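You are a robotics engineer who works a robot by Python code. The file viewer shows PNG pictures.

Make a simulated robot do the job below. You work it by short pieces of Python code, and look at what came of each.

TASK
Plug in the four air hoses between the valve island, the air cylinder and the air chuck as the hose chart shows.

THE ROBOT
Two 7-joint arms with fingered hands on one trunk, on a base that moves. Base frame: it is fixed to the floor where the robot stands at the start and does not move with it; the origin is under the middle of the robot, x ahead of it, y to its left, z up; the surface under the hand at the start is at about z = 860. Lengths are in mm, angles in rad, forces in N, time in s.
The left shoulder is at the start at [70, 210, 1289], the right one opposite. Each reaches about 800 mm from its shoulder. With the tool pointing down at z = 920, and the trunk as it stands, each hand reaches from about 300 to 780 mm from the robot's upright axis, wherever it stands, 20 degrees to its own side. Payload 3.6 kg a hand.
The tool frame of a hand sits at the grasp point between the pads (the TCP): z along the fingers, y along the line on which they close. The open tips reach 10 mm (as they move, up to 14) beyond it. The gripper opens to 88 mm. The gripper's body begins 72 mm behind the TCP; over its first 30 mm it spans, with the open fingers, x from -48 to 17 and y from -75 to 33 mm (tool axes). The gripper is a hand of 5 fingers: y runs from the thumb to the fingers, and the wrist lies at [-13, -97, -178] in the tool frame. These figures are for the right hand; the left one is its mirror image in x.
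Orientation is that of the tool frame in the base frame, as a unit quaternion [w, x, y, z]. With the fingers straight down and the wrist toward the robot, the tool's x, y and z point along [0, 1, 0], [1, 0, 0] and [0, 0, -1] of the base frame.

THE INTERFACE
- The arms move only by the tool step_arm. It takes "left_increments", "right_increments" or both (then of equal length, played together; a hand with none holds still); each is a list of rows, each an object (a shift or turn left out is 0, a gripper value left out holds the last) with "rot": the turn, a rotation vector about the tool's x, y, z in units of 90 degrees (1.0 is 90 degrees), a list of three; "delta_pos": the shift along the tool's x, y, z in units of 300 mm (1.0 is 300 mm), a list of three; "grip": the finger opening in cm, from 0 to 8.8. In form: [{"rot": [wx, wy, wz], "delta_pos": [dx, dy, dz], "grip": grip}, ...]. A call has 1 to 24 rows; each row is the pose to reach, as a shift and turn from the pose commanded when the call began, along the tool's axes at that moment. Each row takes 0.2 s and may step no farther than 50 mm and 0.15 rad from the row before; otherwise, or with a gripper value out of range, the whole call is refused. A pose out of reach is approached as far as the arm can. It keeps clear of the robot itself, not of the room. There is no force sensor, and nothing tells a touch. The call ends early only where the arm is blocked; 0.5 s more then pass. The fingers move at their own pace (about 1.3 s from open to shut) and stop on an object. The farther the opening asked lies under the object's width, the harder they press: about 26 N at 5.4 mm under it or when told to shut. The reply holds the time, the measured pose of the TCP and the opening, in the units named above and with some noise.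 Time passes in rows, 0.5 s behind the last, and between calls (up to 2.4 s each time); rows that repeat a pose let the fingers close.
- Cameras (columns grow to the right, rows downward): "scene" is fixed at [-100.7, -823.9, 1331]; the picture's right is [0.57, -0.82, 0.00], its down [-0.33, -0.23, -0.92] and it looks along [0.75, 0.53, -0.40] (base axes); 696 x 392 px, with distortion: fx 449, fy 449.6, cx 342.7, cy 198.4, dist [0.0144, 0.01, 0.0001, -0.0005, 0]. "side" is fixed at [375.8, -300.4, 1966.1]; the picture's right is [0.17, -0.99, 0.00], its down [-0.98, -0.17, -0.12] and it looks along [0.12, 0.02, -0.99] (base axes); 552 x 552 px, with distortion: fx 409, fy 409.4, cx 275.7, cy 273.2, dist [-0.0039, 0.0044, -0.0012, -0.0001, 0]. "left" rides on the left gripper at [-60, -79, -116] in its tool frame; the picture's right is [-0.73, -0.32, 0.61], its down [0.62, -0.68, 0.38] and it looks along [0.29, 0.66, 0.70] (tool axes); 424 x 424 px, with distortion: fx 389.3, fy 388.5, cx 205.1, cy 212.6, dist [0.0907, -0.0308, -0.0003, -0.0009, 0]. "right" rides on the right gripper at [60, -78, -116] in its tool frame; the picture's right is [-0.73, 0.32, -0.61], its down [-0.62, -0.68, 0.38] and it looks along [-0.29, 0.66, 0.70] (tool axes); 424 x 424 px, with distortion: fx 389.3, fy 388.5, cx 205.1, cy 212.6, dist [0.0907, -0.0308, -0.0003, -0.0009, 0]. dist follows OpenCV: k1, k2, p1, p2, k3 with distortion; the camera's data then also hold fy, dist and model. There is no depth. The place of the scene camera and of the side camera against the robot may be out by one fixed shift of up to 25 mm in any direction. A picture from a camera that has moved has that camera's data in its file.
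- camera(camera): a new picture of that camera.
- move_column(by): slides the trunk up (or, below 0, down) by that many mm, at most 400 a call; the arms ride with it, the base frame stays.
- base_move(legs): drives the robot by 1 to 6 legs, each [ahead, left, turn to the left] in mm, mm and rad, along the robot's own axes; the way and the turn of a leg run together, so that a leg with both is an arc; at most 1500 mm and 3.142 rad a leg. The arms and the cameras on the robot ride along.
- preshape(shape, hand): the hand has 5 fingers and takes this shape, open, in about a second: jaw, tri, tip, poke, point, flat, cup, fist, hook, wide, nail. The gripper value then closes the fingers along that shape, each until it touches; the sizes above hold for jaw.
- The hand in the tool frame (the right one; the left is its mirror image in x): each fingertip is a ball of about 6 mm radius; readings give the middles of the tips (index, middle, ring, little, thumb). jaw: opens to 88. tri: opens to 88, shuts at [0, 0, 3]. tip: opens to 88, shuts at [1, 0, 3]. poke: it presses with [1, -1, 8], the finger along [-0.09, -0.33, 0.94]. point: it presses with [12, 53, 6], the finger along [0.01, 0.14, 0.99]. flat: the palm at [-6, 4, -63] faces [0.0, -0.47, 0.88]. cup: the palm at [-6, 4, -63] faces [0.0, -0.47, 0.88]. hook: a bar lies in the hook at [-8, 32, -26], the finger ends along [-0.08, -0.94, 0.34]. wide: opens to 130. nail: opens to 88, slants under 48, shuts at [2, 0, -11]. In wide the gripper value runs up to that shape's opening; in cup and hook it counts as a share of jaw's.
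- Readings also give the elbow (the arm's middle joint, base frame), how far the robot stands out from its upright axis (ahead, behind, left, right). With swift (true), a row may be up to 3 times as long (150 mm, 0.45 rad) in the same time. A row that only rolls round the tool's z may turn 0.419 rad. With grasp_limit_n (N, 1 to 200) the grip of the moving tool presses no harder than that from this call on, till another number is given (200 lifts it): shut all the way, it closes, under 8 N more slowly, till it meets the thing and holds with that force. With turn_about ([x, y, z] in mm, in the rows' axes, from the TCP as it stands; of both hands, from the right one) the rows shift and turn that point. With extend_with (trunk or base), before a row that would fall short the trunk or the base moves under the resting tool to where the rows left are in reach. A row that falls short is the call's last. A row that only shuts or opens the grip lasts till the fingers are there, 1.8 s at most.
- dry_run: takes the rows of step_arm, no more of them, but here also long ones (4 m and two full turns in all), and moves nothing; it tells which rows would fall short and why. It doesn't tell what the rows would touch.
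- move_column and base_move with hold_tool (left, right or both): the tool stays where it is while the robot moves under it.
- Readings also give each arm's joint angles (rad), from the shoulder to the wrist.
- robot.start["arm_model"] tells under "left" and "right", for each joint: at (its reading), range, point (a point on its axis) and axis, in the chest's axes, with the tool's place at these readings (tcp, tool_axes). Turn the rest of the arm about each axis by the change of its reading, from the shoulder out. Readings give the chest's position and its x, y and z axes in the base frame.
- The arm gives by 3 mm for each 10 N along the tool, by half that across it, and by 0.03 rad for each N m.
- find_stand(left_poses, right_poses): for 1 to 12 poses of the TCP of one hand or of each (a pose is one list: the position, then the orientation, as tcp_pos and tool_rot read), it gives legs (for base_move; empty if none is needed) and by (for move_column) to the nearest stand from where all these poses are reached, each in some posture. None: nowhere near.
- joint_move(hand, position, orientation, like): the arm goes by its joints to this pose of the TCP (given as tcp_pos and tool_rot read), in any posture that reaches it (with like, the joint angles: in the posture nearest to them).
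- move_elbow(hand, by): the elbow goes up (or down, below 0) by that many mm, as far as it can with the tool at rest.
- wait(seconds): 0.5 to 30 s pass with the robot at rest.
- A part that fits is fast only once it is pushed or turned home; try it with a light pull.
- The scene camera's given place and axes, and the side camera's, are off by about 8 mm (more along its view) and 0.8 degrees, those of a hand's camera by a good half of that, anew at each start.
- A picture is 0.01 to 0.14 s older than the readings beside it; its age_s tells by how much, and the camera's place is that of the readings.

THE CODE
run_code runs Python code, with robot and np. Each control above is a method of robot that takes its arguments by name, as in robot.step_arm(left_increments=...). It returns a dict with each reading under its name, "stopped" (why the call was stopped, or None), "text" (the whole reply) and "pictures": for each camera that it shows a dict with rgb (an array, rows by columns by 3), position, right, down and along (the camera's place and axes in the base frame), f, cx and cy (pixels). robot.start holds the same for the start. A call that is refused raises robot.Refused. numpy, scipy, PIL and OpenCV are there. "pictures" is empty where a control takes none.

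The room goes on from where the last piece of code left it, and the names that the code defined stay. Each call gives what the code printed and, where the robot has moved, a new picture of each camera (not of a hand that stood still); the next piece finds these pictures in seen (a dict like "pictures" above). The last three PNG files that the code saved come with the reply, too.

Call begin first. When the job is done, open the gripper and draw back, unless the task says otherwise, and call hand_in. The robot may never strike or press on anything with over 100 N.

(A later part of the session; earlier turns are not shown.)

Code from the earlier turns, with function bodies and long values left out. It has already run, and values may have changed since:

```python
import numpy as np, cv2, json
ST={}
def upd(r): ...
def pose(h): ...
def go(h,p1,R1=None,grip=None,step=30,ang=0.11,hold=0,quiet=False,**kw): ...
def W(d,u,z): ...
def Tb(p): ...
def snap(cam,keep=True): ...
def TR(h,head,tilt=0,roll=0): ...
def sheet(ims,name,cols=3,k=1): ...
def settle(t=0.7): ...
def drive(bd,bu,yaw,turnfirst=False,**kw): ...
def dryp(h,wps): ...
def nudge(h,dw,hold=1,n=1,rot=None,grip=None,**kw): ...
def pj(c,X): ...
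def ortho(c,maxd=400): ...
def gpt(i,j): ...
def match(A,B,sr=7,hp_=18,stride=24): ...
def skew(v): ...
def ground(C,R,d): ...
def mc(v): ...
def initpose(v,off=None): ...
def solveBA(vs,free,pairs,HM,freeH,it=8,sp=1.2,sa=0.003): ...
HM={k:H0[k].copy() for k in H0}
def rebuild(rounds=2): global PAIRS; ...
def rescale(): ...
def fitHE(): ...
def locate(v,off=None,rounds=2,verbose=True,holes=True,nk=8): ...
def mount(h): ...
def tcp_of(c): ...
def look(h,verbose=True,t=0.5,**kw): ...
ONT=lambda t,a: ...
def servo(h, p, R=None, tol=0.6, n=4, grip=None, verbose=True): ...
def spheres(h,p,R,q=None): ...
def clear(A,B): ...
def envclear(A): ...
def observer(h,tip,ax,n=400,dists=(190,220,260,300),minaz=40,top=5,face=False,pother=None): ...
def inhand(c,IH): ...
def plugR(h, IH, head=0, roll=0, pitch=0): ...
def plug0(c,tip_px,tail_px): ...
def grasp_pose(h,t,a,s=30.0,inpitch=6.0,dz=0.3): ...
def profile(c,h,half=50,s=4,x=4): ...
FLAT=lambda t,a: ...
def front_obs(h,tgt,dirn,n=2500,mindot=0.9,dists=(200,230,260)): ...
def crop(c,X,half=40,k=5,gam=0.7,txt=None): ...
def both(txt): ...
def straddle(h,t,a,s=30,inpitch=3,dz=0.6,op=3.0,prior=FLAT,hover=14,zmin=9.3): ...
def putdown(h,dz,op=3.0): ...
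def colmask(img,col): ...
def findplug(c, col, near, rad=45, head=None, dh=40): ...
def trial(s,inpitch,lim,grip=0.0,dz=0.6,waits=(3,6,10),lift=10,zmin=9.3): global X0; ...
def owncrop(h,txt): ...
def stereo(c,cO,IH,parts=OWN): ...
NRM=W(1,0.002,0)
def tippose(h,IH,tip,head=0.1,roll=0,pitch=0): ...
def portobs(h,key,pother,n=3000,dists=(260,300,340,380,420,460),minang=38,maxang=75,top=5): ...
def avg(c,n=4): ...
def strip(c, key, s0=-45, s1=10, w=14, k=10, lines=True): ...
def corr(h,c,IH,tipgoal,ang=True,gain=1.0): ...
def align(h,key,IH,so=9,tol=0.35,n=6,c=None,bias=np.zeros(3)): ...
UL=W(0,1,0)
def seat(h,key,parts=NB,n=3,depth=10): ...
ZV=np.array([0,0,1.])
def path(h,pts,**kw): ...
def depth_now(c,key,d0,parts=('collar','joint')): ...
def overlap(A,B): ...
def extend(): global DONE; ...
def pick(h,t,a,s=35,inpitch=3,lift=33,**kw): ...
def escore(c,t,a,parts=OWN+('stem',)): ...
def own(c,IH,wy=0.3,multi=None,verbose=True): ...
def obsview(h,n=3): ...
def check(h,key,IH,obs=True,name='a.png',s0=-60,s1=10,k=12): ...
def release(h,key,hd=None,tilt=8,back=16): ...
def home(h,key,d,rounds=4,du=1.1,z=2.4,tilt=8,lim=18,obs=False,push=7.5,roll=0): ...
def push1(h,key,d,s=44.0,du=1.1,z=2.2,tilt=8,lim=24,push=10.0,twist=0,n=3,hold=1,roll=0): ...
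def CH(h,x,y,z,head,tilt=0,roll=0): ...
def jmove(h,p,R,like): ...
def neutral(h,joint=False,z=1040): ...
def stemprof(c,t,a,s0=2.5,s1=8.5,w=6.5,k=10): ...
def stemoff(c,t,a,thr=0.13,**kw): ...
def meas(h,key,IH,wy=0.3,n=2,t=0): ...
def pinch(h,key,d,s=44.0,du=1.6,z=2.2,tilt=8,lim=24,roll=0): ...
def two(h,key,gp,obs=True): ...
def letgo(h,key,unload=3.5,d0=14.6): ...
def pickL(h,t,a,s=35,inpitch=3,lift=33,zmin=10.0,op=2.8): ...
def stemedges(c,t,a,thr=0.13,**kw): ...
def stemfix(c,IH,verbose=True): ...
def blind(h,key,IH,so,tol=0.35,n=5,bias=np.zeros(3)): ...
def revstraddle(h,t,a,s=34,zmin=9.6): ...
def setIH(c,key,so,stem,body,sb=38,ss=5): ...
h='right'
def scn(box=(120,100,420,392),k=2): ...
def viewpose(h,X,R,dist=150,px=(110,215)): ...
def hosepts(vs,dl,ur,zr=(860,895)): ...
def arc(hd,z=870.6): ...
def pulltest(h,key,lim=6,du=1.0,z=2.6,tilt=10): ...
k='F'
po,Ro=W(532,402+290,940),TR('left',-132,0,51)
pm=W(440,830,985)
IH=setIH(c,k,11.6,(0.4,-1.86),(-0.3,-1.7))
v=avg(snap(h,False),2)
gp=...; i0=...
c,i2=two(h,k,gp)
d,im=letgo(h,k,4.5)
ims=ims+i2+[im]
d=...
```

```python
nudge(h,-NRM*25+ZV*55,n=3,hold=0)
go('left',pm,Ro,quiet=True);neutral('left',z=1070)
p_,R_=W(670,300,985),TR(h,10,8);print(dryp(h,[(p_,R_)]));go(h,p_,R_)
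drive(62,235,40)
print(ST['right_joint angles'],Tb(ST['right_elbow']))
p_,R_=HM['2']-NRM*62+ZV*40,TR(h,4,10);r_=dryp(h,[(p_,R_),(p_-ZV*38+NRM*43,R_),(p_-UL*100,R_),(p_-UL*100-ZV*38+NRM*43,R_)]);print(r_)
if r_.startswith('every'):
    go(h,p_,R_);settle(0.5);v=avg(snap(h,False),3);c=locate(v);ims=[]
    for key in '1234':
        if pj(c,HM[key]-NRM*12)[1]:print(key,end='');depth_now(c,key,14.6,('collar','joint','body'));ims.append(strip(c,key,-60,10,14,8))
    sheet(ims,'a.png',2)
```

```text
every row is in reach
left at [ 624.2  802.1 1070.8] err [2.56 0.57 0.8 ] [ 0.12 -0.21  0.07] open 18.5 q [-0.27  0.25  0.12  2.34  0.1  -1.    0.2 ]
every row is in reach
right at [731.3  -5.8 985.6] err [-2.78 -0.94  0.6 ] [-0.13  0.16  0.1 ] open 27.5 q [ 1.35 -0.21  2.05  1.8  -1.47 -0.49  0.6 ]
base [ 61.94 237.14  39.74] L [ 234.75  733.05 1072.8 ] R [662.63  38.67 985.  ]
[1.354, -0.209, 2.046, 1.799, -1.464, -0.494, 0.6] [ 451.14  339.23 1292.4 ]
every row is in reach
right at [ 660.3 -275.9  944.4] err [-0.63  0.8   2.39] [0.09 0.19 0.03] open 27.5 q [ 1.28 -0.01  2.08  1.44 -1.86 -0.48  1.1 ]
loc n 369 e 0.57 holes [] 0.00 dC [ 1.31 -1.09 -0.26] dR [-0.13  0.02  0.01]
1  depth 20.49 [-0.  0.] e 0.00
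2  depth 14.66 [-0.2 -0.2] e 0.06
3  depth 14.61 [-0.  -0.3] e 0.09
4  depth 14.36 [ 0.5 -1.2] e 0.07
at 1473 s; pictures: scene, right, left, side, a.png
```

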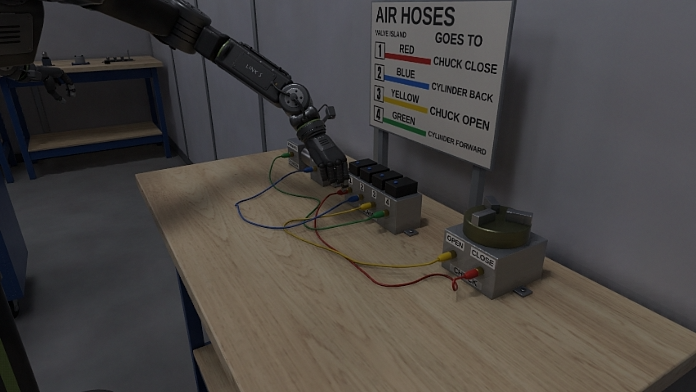

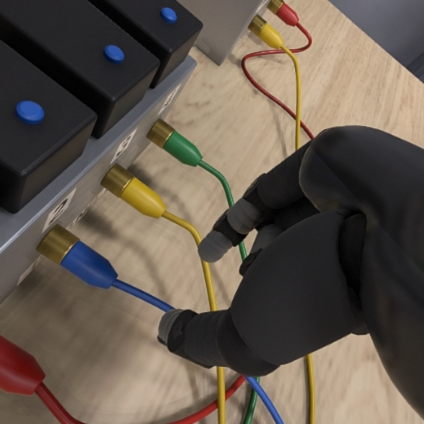

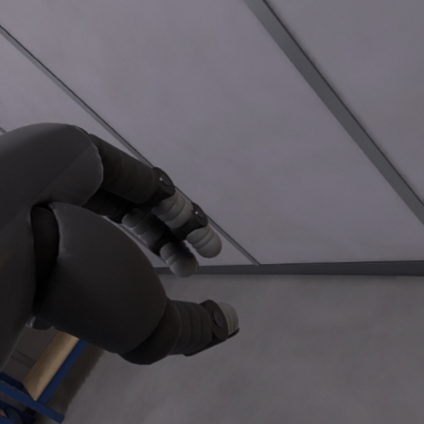

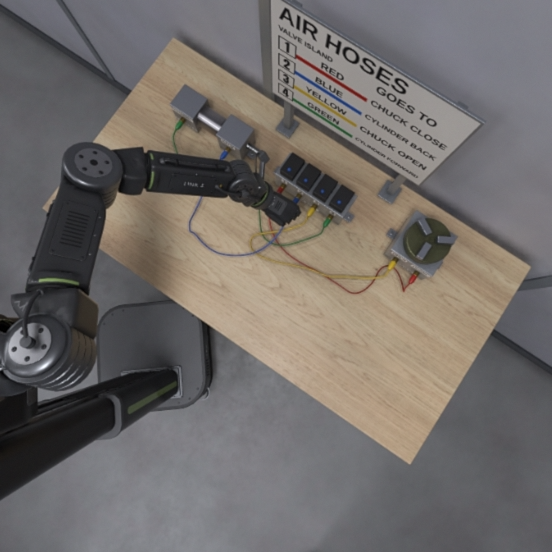

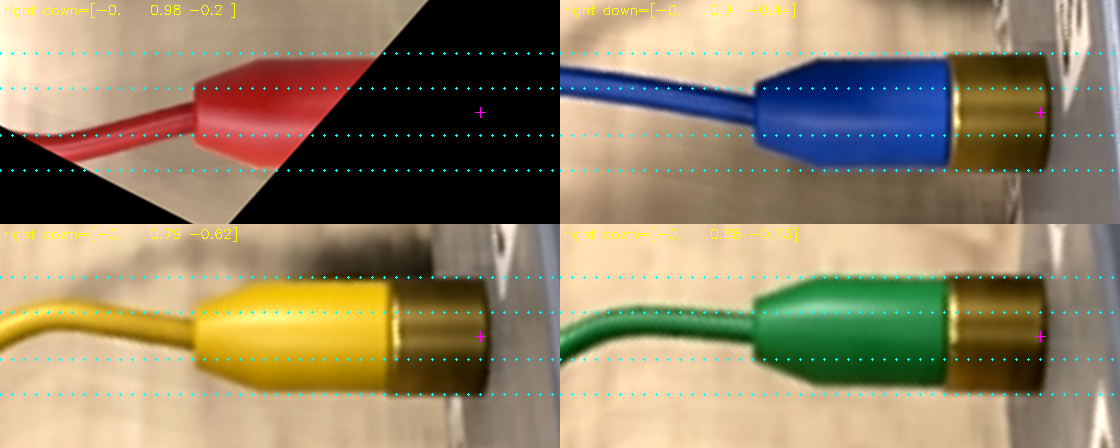

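```python
r=robot.wait(seconds=0.5)
print(r['text'][:1500])
print({k:np.round(v,1) for k,v in HM.items()})
```

```text
clock: 1473.3
left_tcp_pos: [518.6, 570.1, 1072.8]
left_tool_rot: [0.121, 0.558, 0.801, 0.179]
left_opening: 18.5
left_shape: tri
left_fingertips: [[-7.2, 15.4, 3.2], [7.5, 15.9, 3.7], [20.5, -6.4, -45.8], [30.2, -6.9, -52.2], [-0.1, -16.3, 3.2]]
left_joint angles: [-0.274, 0.246, 0.112, 2.335, 0.099, -0.997, 0.199]
left_elbow: [95.1, 474.6, 1079.7]
right_tcp_pos: [660.5, -275.8, 944.4]
right_tool_rot: [0.015, 0.98, -0.177, 0.084]
right_opening: 27.5
right_shape: tip
right_fingertips: [[-0.4, 19.3, 3.0], [-6.6, -2.5, -39.8], [-20.6, -5.0, -47.2], [-29.4, -7.0, -52.3], [-0.1, -19.8, 2.4]]
right_joint angles: [1.281, -0.014, 2.082, 1.44, -1.857, -0.475, 1.096]
right_elbow: [563.1, 62.6, 1272.0]
trunk travel left (down, up): [-908.0, 32.0]
robot x, y, heading: [154.7, 190.1, 0.266]
stands out: [487.0, 267.0, 346.0, 619.0]
chest position: [156.3, 190.5, 1374.0]
chest axes: [[0.9647, 0.2633, -0.002], [-0.2633, 0.9647, 0.0003], [0.002, 0.0002, 1.0]]
{'1': array([ 738.1, -256.8,  902. ]), '2': array([ 717.4, -302.3,  902. ]), '3': array([ 696.7, -347.8,  902. ]), '4': array([ 676.2, -393.4,  902. ]), 'B': array([812.2, -92.8, 902. ]), 'C': array([ 565.9, -636.7,  902. ]), 'F': array([874. ,  43.6, 902. ]), 'O': array([ 592.3, -578.4,  902. ])}
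at 1473 s; pictures: scene, side
```

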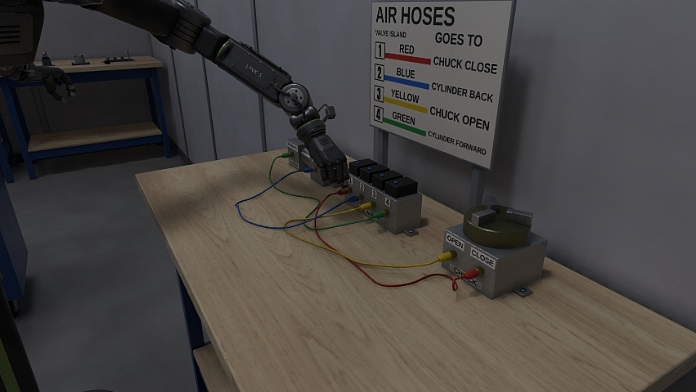

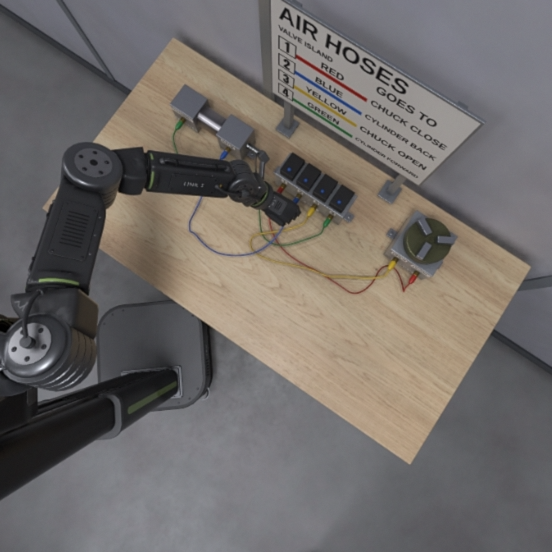

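```python
h='right'
go(h,HM['2']-NRM*52+ZV*26,TR(h,4,10))
print(Tb(pose(h)[0]), Tb(HM['2']))
```

```text
right at [ 671.4 -280.8  925.4] err [ 1.36  0.03 -2.61] [-0.31 -0.09  0.  ] open 27.5 q [ 1.2   0.01  2.04  1.33 -1.88 -0.51  1.2 ]
[727.39  22.91 925.4 ] [778.17  22.42 902.01]
at 1474 s; pictures: scene, right, side
```

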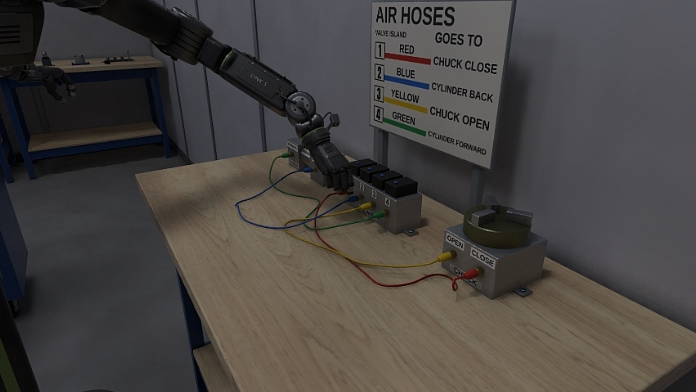

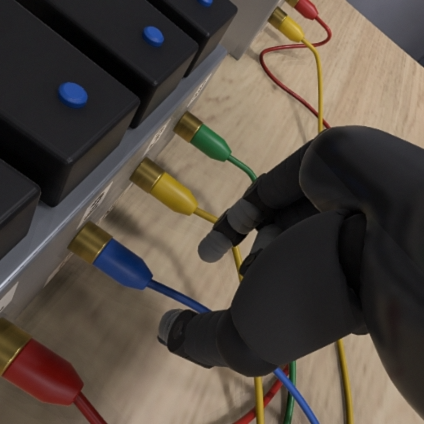

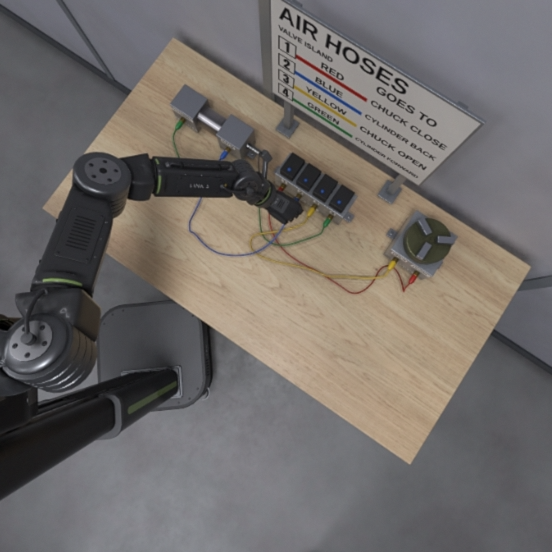

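```python
d,ims=pulltest(h,'2',du=0.3)
sheet(ims,'pt2.png',cols=1)
print(d)
```

```text
opening 10.3 hand moved [-2.43  0.4  -0.19]
  depth 14.69 [-0.4 -0.1] e 0.10
14.687600686231452
at 1489 s; pictures: scene, right, side, pt2.png
```

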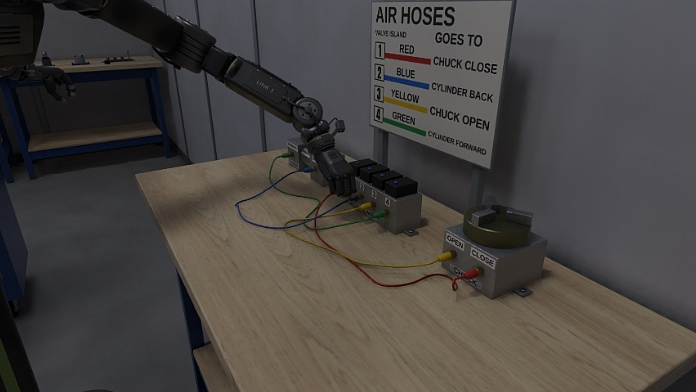

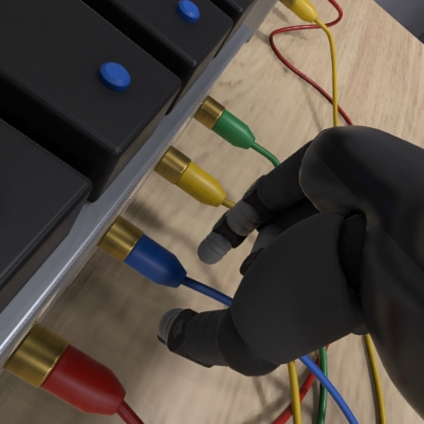

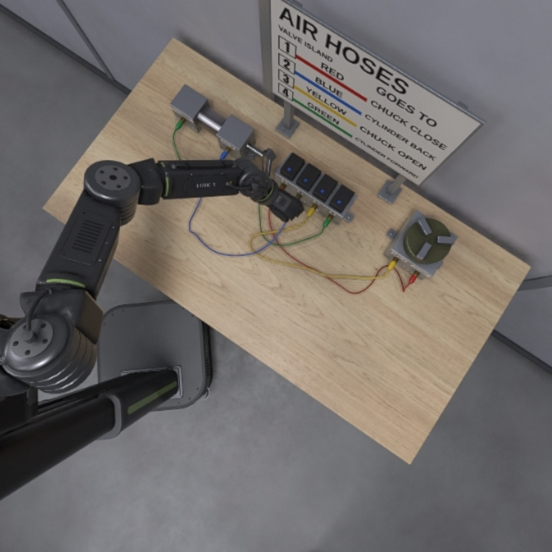

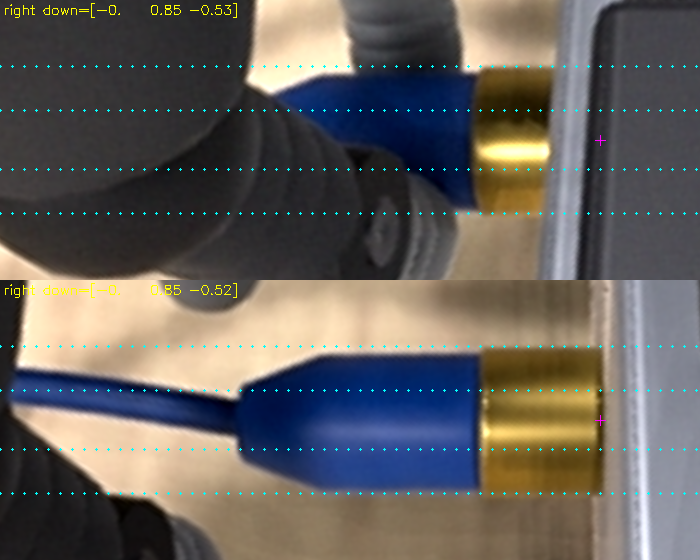

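```python
nudge(h,-NRM*10+ZV*28,n=3,hold=1)
go(h,HM['3']-NRM*52+ZV*36,TR(h,4,10))
go(h,HM['3']-NRM*52+ZV*26,TR(h,4,10))
d,ims=pulltest(h,'3',du=0.3)
sheet(ims,'pt3.png',cols=1)
print(d)
```

```text
right at [ 648.5 -327.9  938.8] err [-0.86 -1.54  0.77] [-0.41 -0.07 -0.12] open 25.5 q [ 1.26  0.13  2.11  1.36 -1.81 -0.43  0.99]
right at [ 648.2 -325.8  929.3] err [-1.16  0.56  1.27] [ 0.28 -0.08 -0.06] open 25.5 q [ 1.24  0.14  2.12  1.33 -1.81 -0.44  1.  ]
  opening 8.6 hand moved [-1.95 -0.91 -0.62]
  depth 14.63 [-0.9 -0.5] e 0.20
14.632668467163418
at 1507 s; pictures: scene, right, side, pt3.png
```

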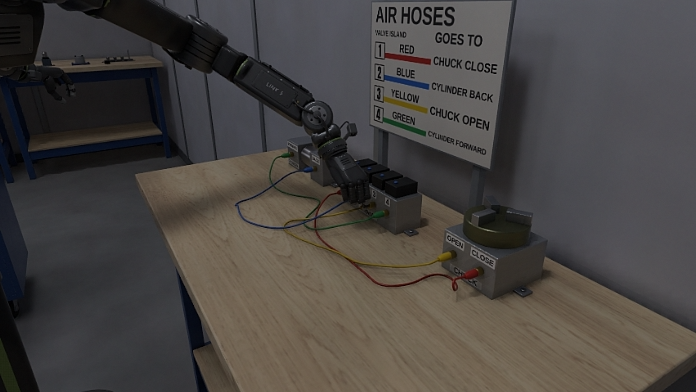

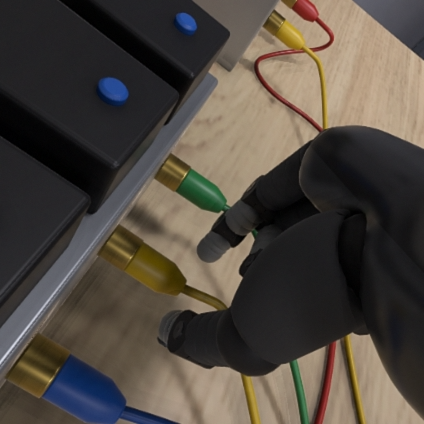

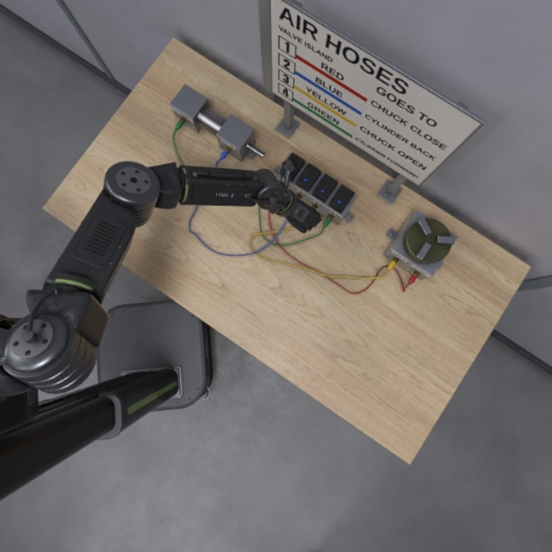

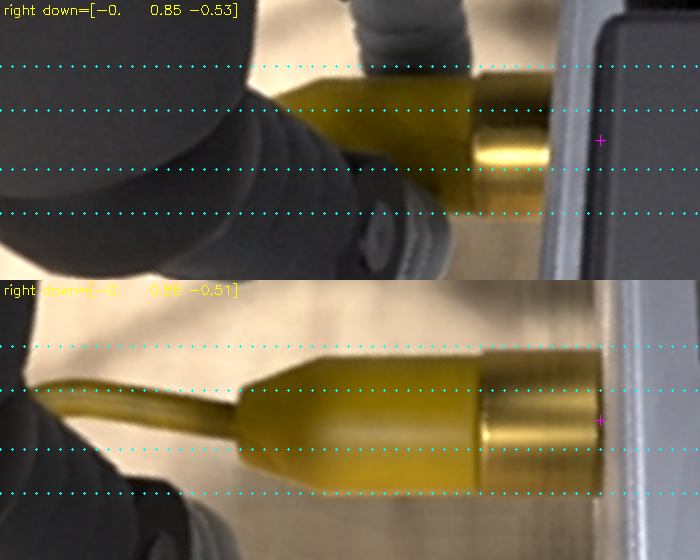

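```python
nudge(h,-NRM*10+ZV*28,n=3,hold=1)
go(h,HM['4']-NRM*52+ZV*36,TR(h,4,10))
go(h,HM['4']-NRM*52+ZV*26,TR(h,4,10))
d,ims=pulltest(h,'4',du=0.3)
sheet(ims,'pt4.png',cols=1)
print(d)
```

```text
right at [ 628.7 -372.7  938.4] err [-0.13 -0.75  0.45] [ 0.07 -0.04 -0.2 ] open 23.8 q [ 1.26  0.27  2.16  1.31 -1.77 -0.4   0.85]
right at [ 629.5 -372.   926.5] err [ 0.67 -0.05 -1.45] [0.16 0.07 0.28] open 23.8 q [ 1.23  0.28  2.17  1.28 -1.77 -0.4   0.86]
  opening 3.5 hand moved [-1.26 -1.18  0.24]
  depth 14.44 [-1.8 -0. ] e 0.06
14.443033275650619
at 1521 s; pictures: scene, right, side, pt4.png
```

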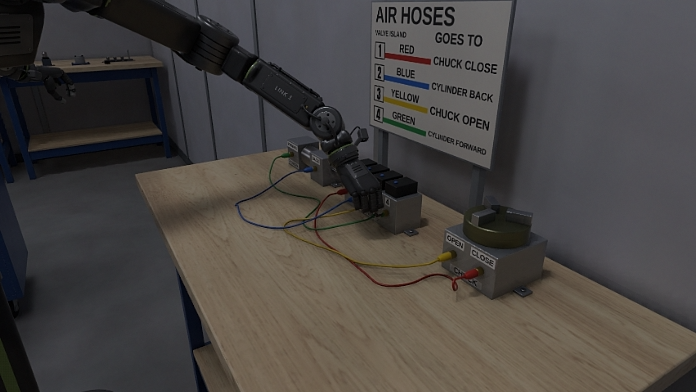

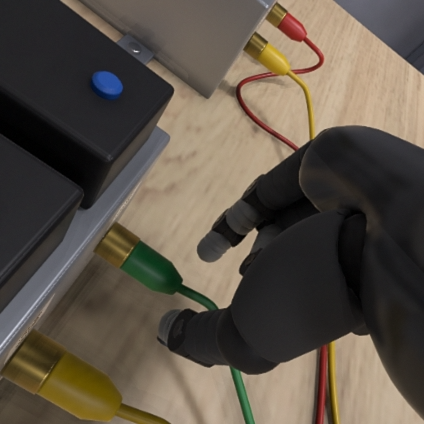

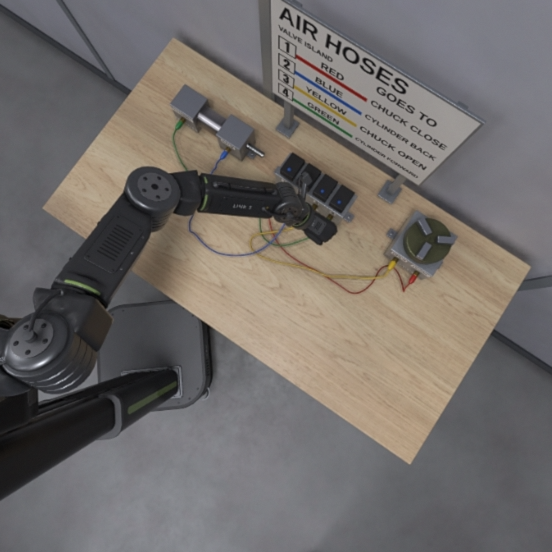

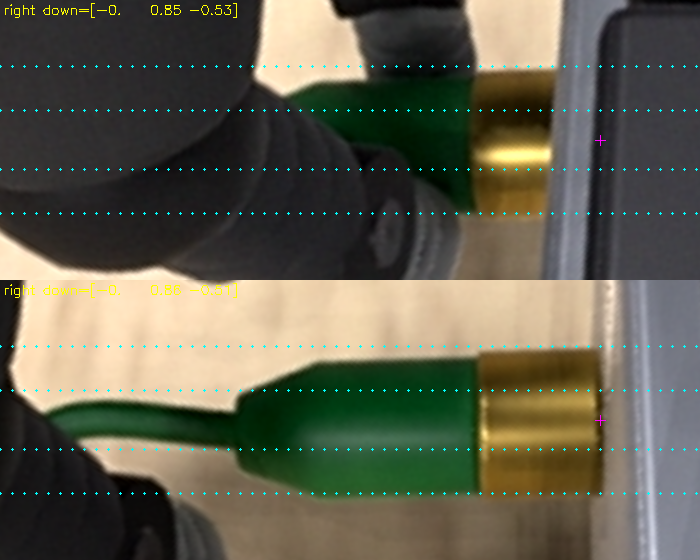

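```python
print(ST['right_opening'])
nudge(h,[0,0,0],grip=3.0,hold=1)
d,ims=pulltest(h,'4',du=0.8,z=1.2)
sheet(ims,'pt4.png',cols=1)
print(d)
```

```text
24.3
  opening 9.3 hand moved [-0.63  0.47 -0.22]
  depth 14.57 [-0.8 -0.2] e 0.08
14.567235088569388
at 1533 s; pictures: scene, side, pt4.png
```

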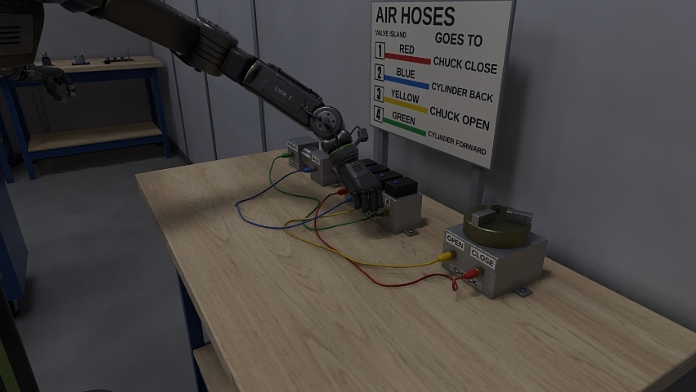

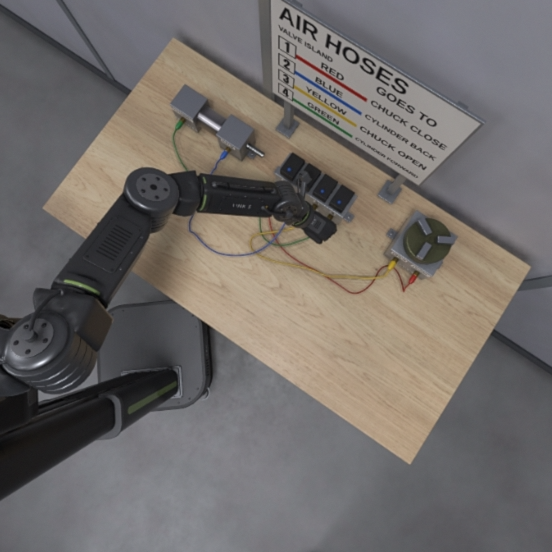

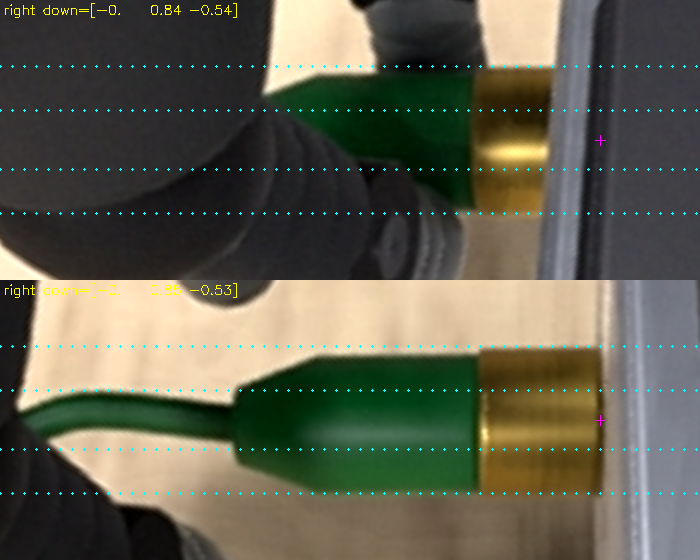

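```python
nudge(h,-NRM*25+ZV*55,n=4,hold=1)
print(Tb(HM['O']),Tb(HM['C']),Tb(HM['2']),Tb(HM['4']),Tb(pose(h)[0]))
```

```text
[ 778.81 -280.71  901.99] [ 778.97 -344.73  902.01] [778.17  22.42 902.01] [778.45 -77.58 901.95] [714.45 -74.32 965.4 ]
at 1534 s; pictures: scene, right, side
```

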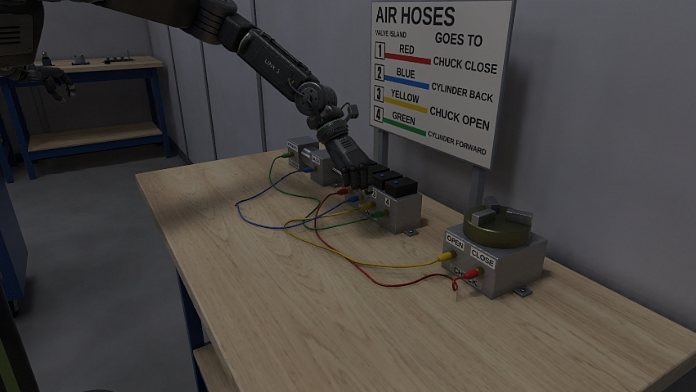

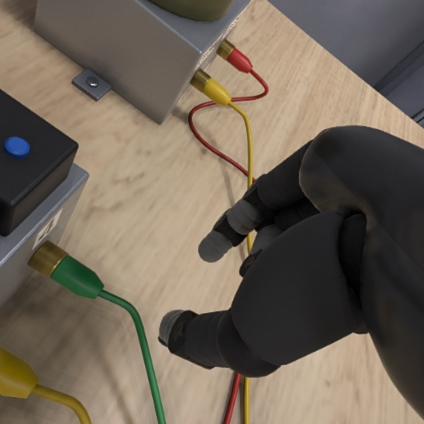

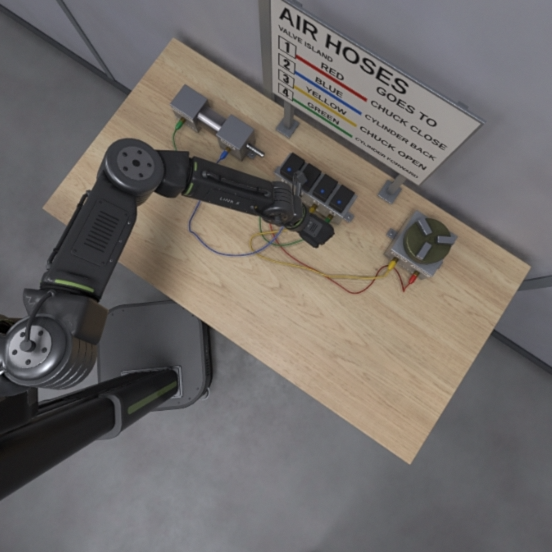

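```python
nudge(h,-NRM*30+ZV*40,n=3,hold=1)
drive(60,-50,40)
print(dryp(h,[(HM['O']-NRM*62+ZV*60,TR(h,4,10)),(HM['O']-NRM*18+ZV*2,TR(h,2,10)),(HM['C']-NRM*52+ZV*36,TR(h,4,10)),(HM['C']-NRM*18+ZV*2,TR(h,2,10))]))
```

```text
base [ 57.29 -49.5   40.08] L [ 229.59  448.71 1072.7 ] R [ 685.1  -356.93 1005.4 ]
every row is in reach
at 1538 s; pictures: scene, right, left, side
```

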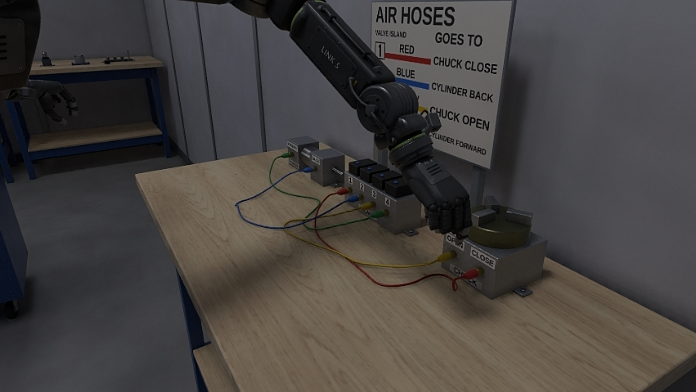

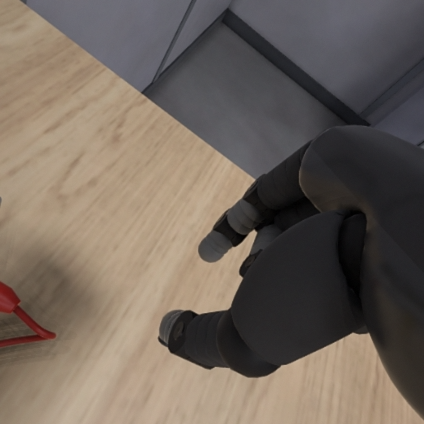

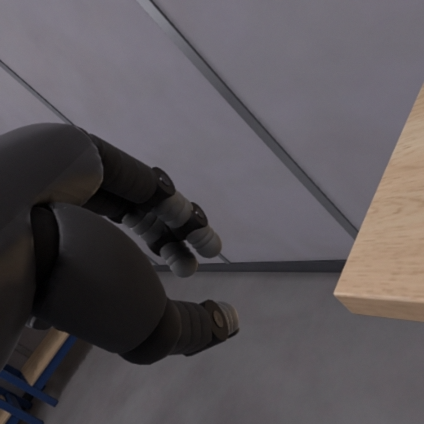

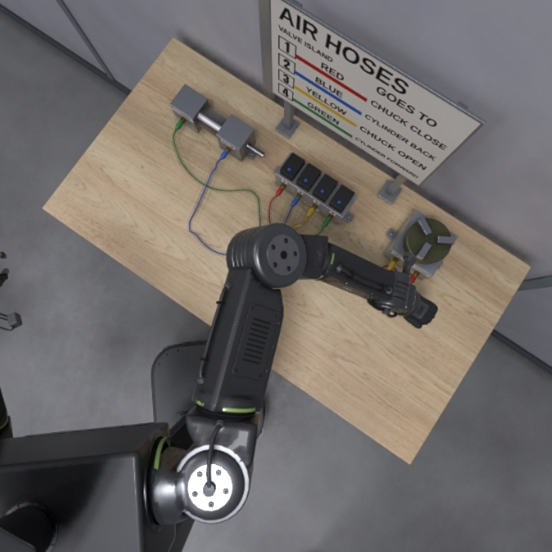

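```python
go(h,HM['O']-NRM*70+ZV*75,TR(h,4,10))
go(h,HM['O']-NRM*56+ZV*36,TR(h,4,10),hold=1)
v=avg(snap(h,False),2);c=locate(v)
print('true tcp rel O',Tb(tcp_of(c)[0])-Tb(HM['O']))
d=depth_now(c,'O',14.6,('collar','joint','body'))
sheet([strip(c,'O',-60,10,14,10)],'o.png',cols=1)
```

```text
right at [ 528.2 -544.2  976.8] err [-0.32  5.3  -0.19] [-0.13  0.11 -0.33] open 26.6 q [ 1.39  0.01  2.11  1.57 -1.8  -0.43  0.92]
right at [ 542.3 -558.8  937.1] err [ 1.03 -3.51 -0.89] [-0.04  0.22  0.26] open 26.6 q [ 1.26  0.07  2.1   1.37 -1.86 -0.46  1.07]
loc n 561 e 0.51 holes [] 0.00 dC [ 1.69 -1.18  0.07] dR [-0.1   0.01  0.06]
true tcp rel O [-52.49  -3.54  35.34]
  depth 14.70 [-0.5 -0.1] e 0.07
at 1540 s; pictures: scene, right, side, o.png
```

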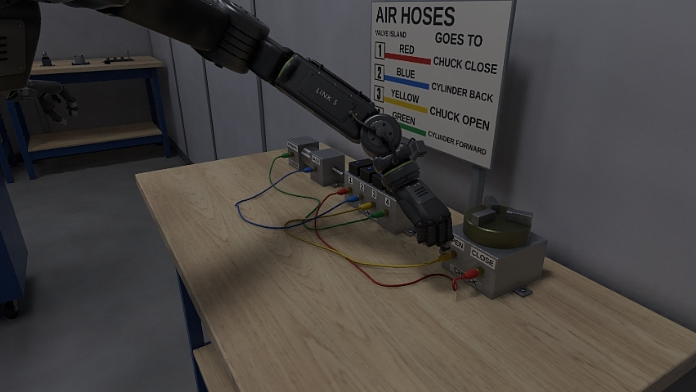

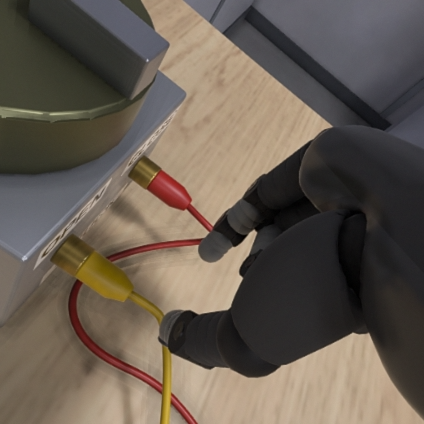

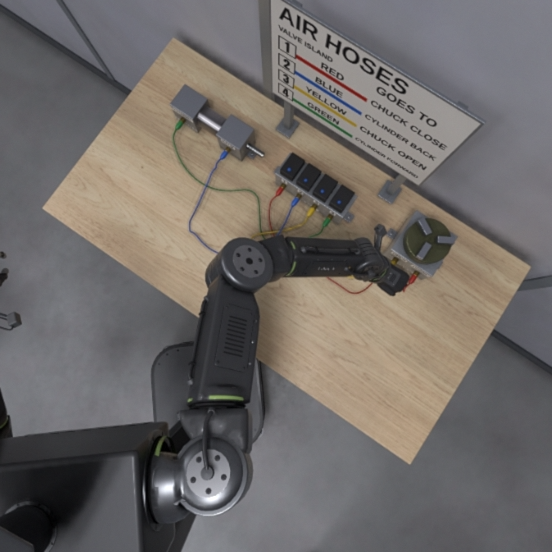

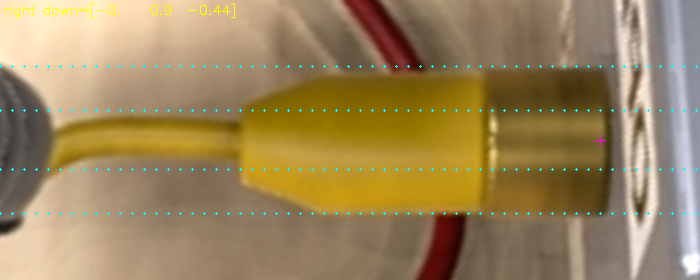

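```python
nudge(h,[0,0,0],grip=3.0,hold=1)
d,ims=pulltest(h,'O',du=0.8,z=1.5)
sheet(ims,'ptO.png',cols=1)
print(d)
```

```text
opening 8.1 hand moved [-1.36 -0.11 -1.12]
  depth 14.46 [-2.1 -0.4] e 0.10
14.463665244997756
at 1553 s; pictures: scene, right, side, ptO.png
```

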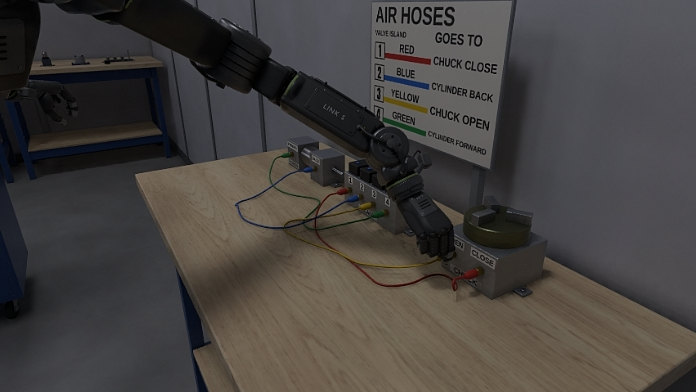

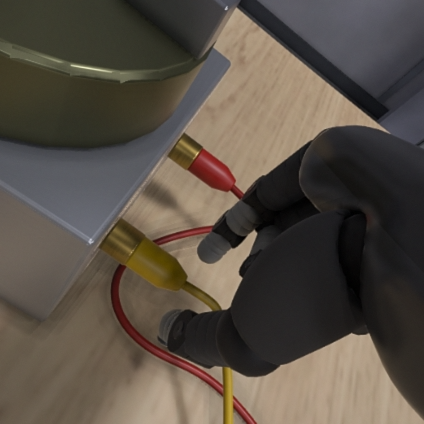

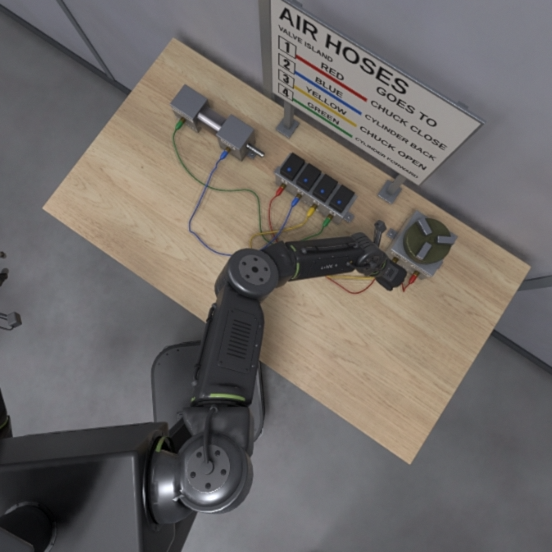

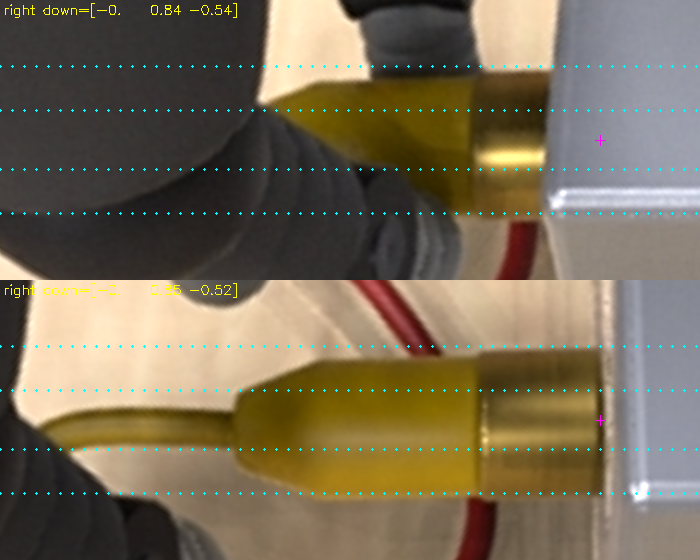

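```python
nudge(h,-NRM*10+ZV*30,n=3,hold=1)
go(h,HM['C']-NRM*54+ZV*38,TR(h,4,10),grip=3.0,hold=1)
v=avg(snap(h,False),2);c=locate(v)
print('true tcp rel C',Tb(tcp_of(c)[0])-Tb(HM['C']))
d0=depth_now(c,'C',14.6,('collar','joint','body'))
sheet([strip(c,'C',-60,10,14,10)],'c.png',cols=1)
```

```text
right at [ 518.1 -615.3  938.9] err [ 1.41 -0.87 -1.11] [ 0.1   0.07 -0.31] open 27.7 q [ 1.26  0.23  2.14  1.32 -1.79 -0.42  0.91]
loc n 1241 e 0.39 holes [] 0.00 dC [ 0.05  0.08 -0.9 ] dR [-0.06  0.01  0.05]
true tcp rel C [-51.2   -1.71  36.52]
  depth 14.72 [-0.4 -0.1] e 0.08
at 1555 s; pictures: scene, right, side, c.png
```

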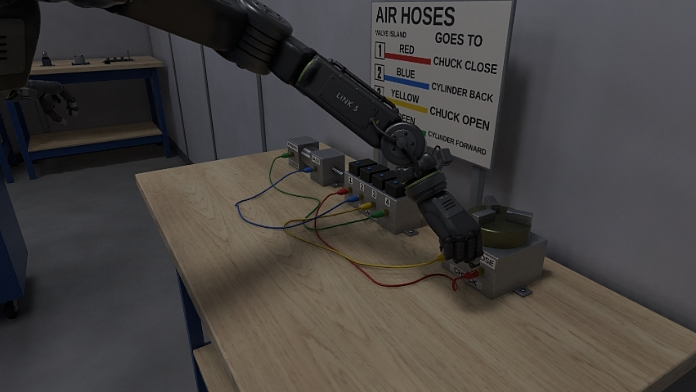

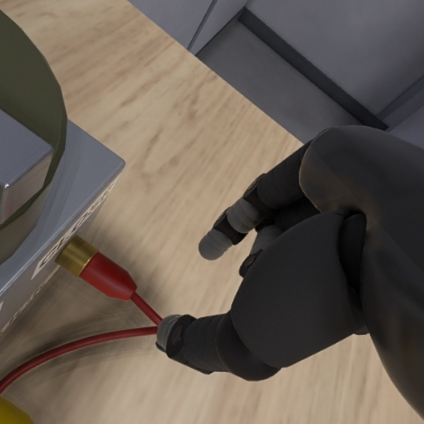

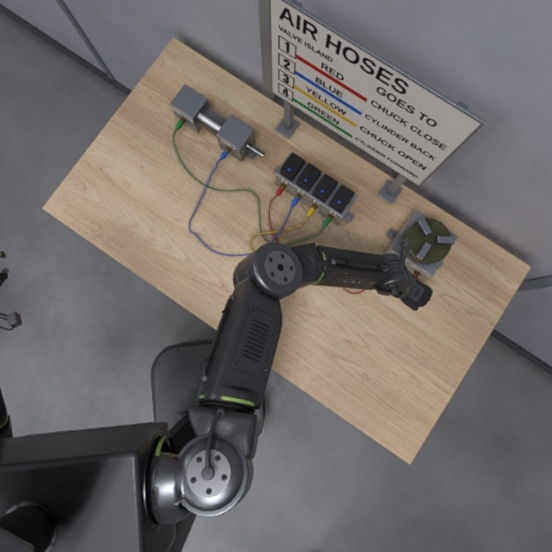

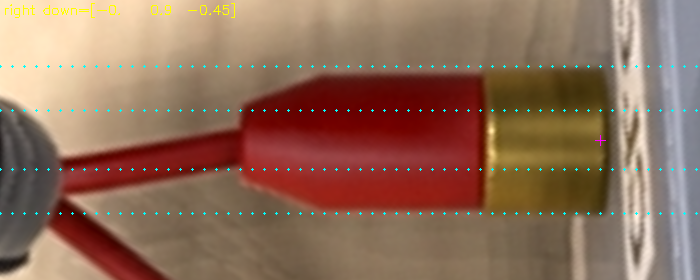

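```python
go(h,HM['C']-NRM*50+ZV*30,TR(h,2,17),hold=1)
d,ims=pulltest(h,'C',du=0.8,z=1.5,tilt=17)
sheet(ims,'ptC.png',cols=1)
print(d)
```

```text
right at [ 519.7 -616.6  931.9] err [-0.63 -0.52 -0.11] [ 0.07 -0.13  0.01] open 27.7 q [ 1.29  0.25  2.24  1.36 -1.62 -0.25  0.78]
  opening 5.6 hand moved [-2.32 -1.32 -0.38]
  depth 14.59 [-1.4 -0.4] e 0.09
14.586779827188167
at 1571 s; pictures: scene, right, side, ptC.png
```

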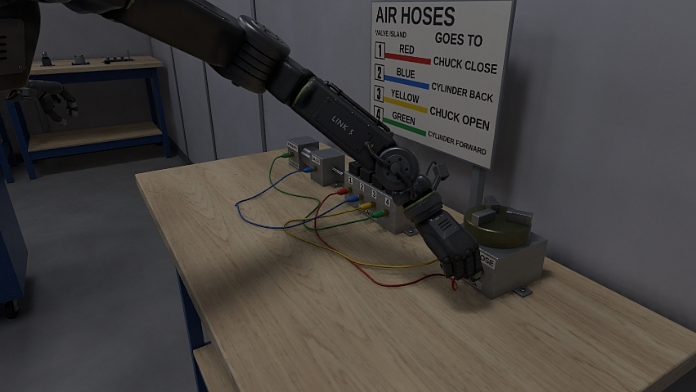

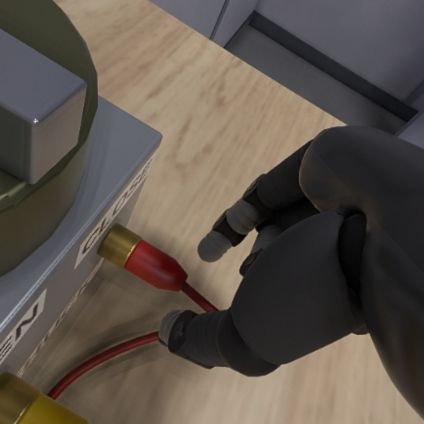

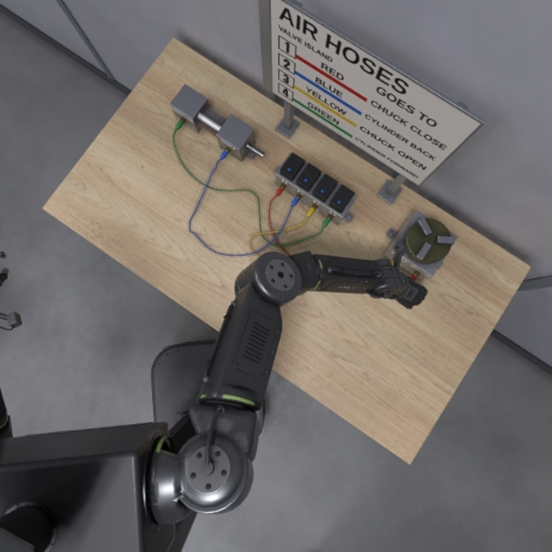

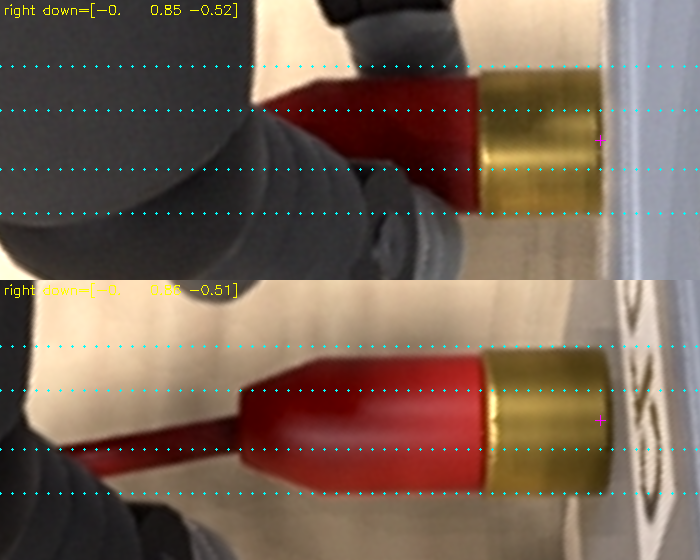

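```python
nudge(h,-NRM*12+ZV*50,n=4,hold=1)
nudge(h,-NRM*70+ZV*60,n=4,hold=1)
print(Tb(pose(h)[0]))
print(dryp(h,[(W(520,-300,1050),TR(h,30,5))]))
go(h,W(520,-300,1050),TR(h,30,5))
import glob
print(sorted(glob.glob('*.png'))[:200])
```

```text
[ 656.41 -343.41 1020.5 ]
every row is in reach
right at [ 348.8 -488.3 1050.3] err [0.03 0.33 0.3 ] [-0.25  0.28 -0.  ] open 26.2 q [ 1.42 -0.16  2.15  2.46 -0.42 -0.91 -0.9 ]
['a.png', 'b.png', 'c.png', 'o.png', 'pt2.png', 'pt3.png', 'pt4.png', 'ptC.png', 'ptO.png', 't2.png', 't3.png', 'top.png', 'v0.png', 'v1.png', 'v2.png']
at 1576 s; pictures: scene, right, side
```

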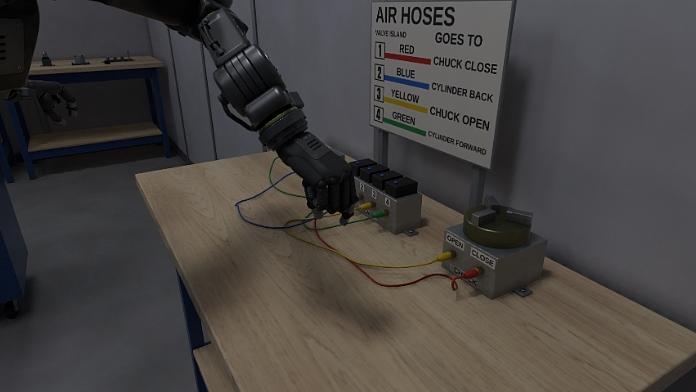

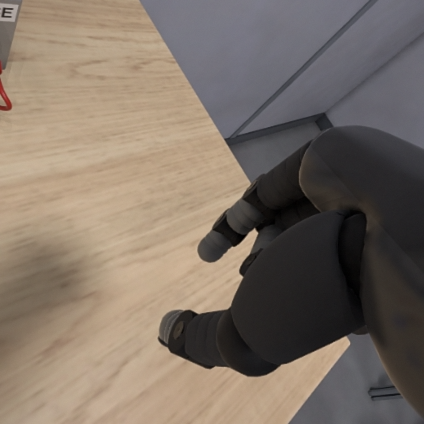

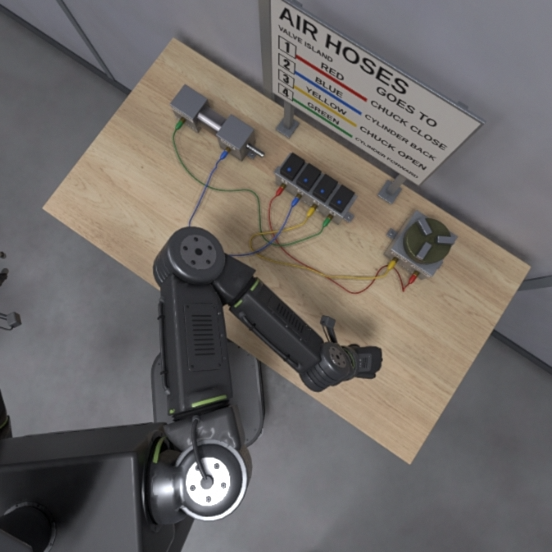

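```python
drive(58,400,40)
print(Tb(HM['F']),Tb(HM['B']))
for hd,tl,p in ((85,10,W(600,290,1020)),(75,20,W(600,290,1020)),(95,0,W(600,290,1020))):
    print(hd,tl,dryp(h,[(p,TR(h,hd,tl))]))
    R=TR(h,hd,tl); print(Tb(p+R@np.array([60,-78,-116.])), Tb(R@np.array([-0.29,0.66,0.70])))
```

```text
base [ 68.26 411.35  39.63] L [ 243.06  910.36 1070.1 ] R [ 525.76  158.39 1051.1 ]
[777.23 402.11 901.99] [777.59 252.39 901.97]
85 10 every row is in reach
[ 525.69  335.6  1144.66] [ 0.64 -0.22 -0.74]
75 20 every row is in reach
[ 528.98  326.33 1149.53] [ 0.63 -0.2  -0.76]
95 0 every row is in reach
[ 517.07  342.97 1136.  ] [ 0.68 -0.23 -0.7 ]
at 1580 s; pictures: scene, right, left, side
```

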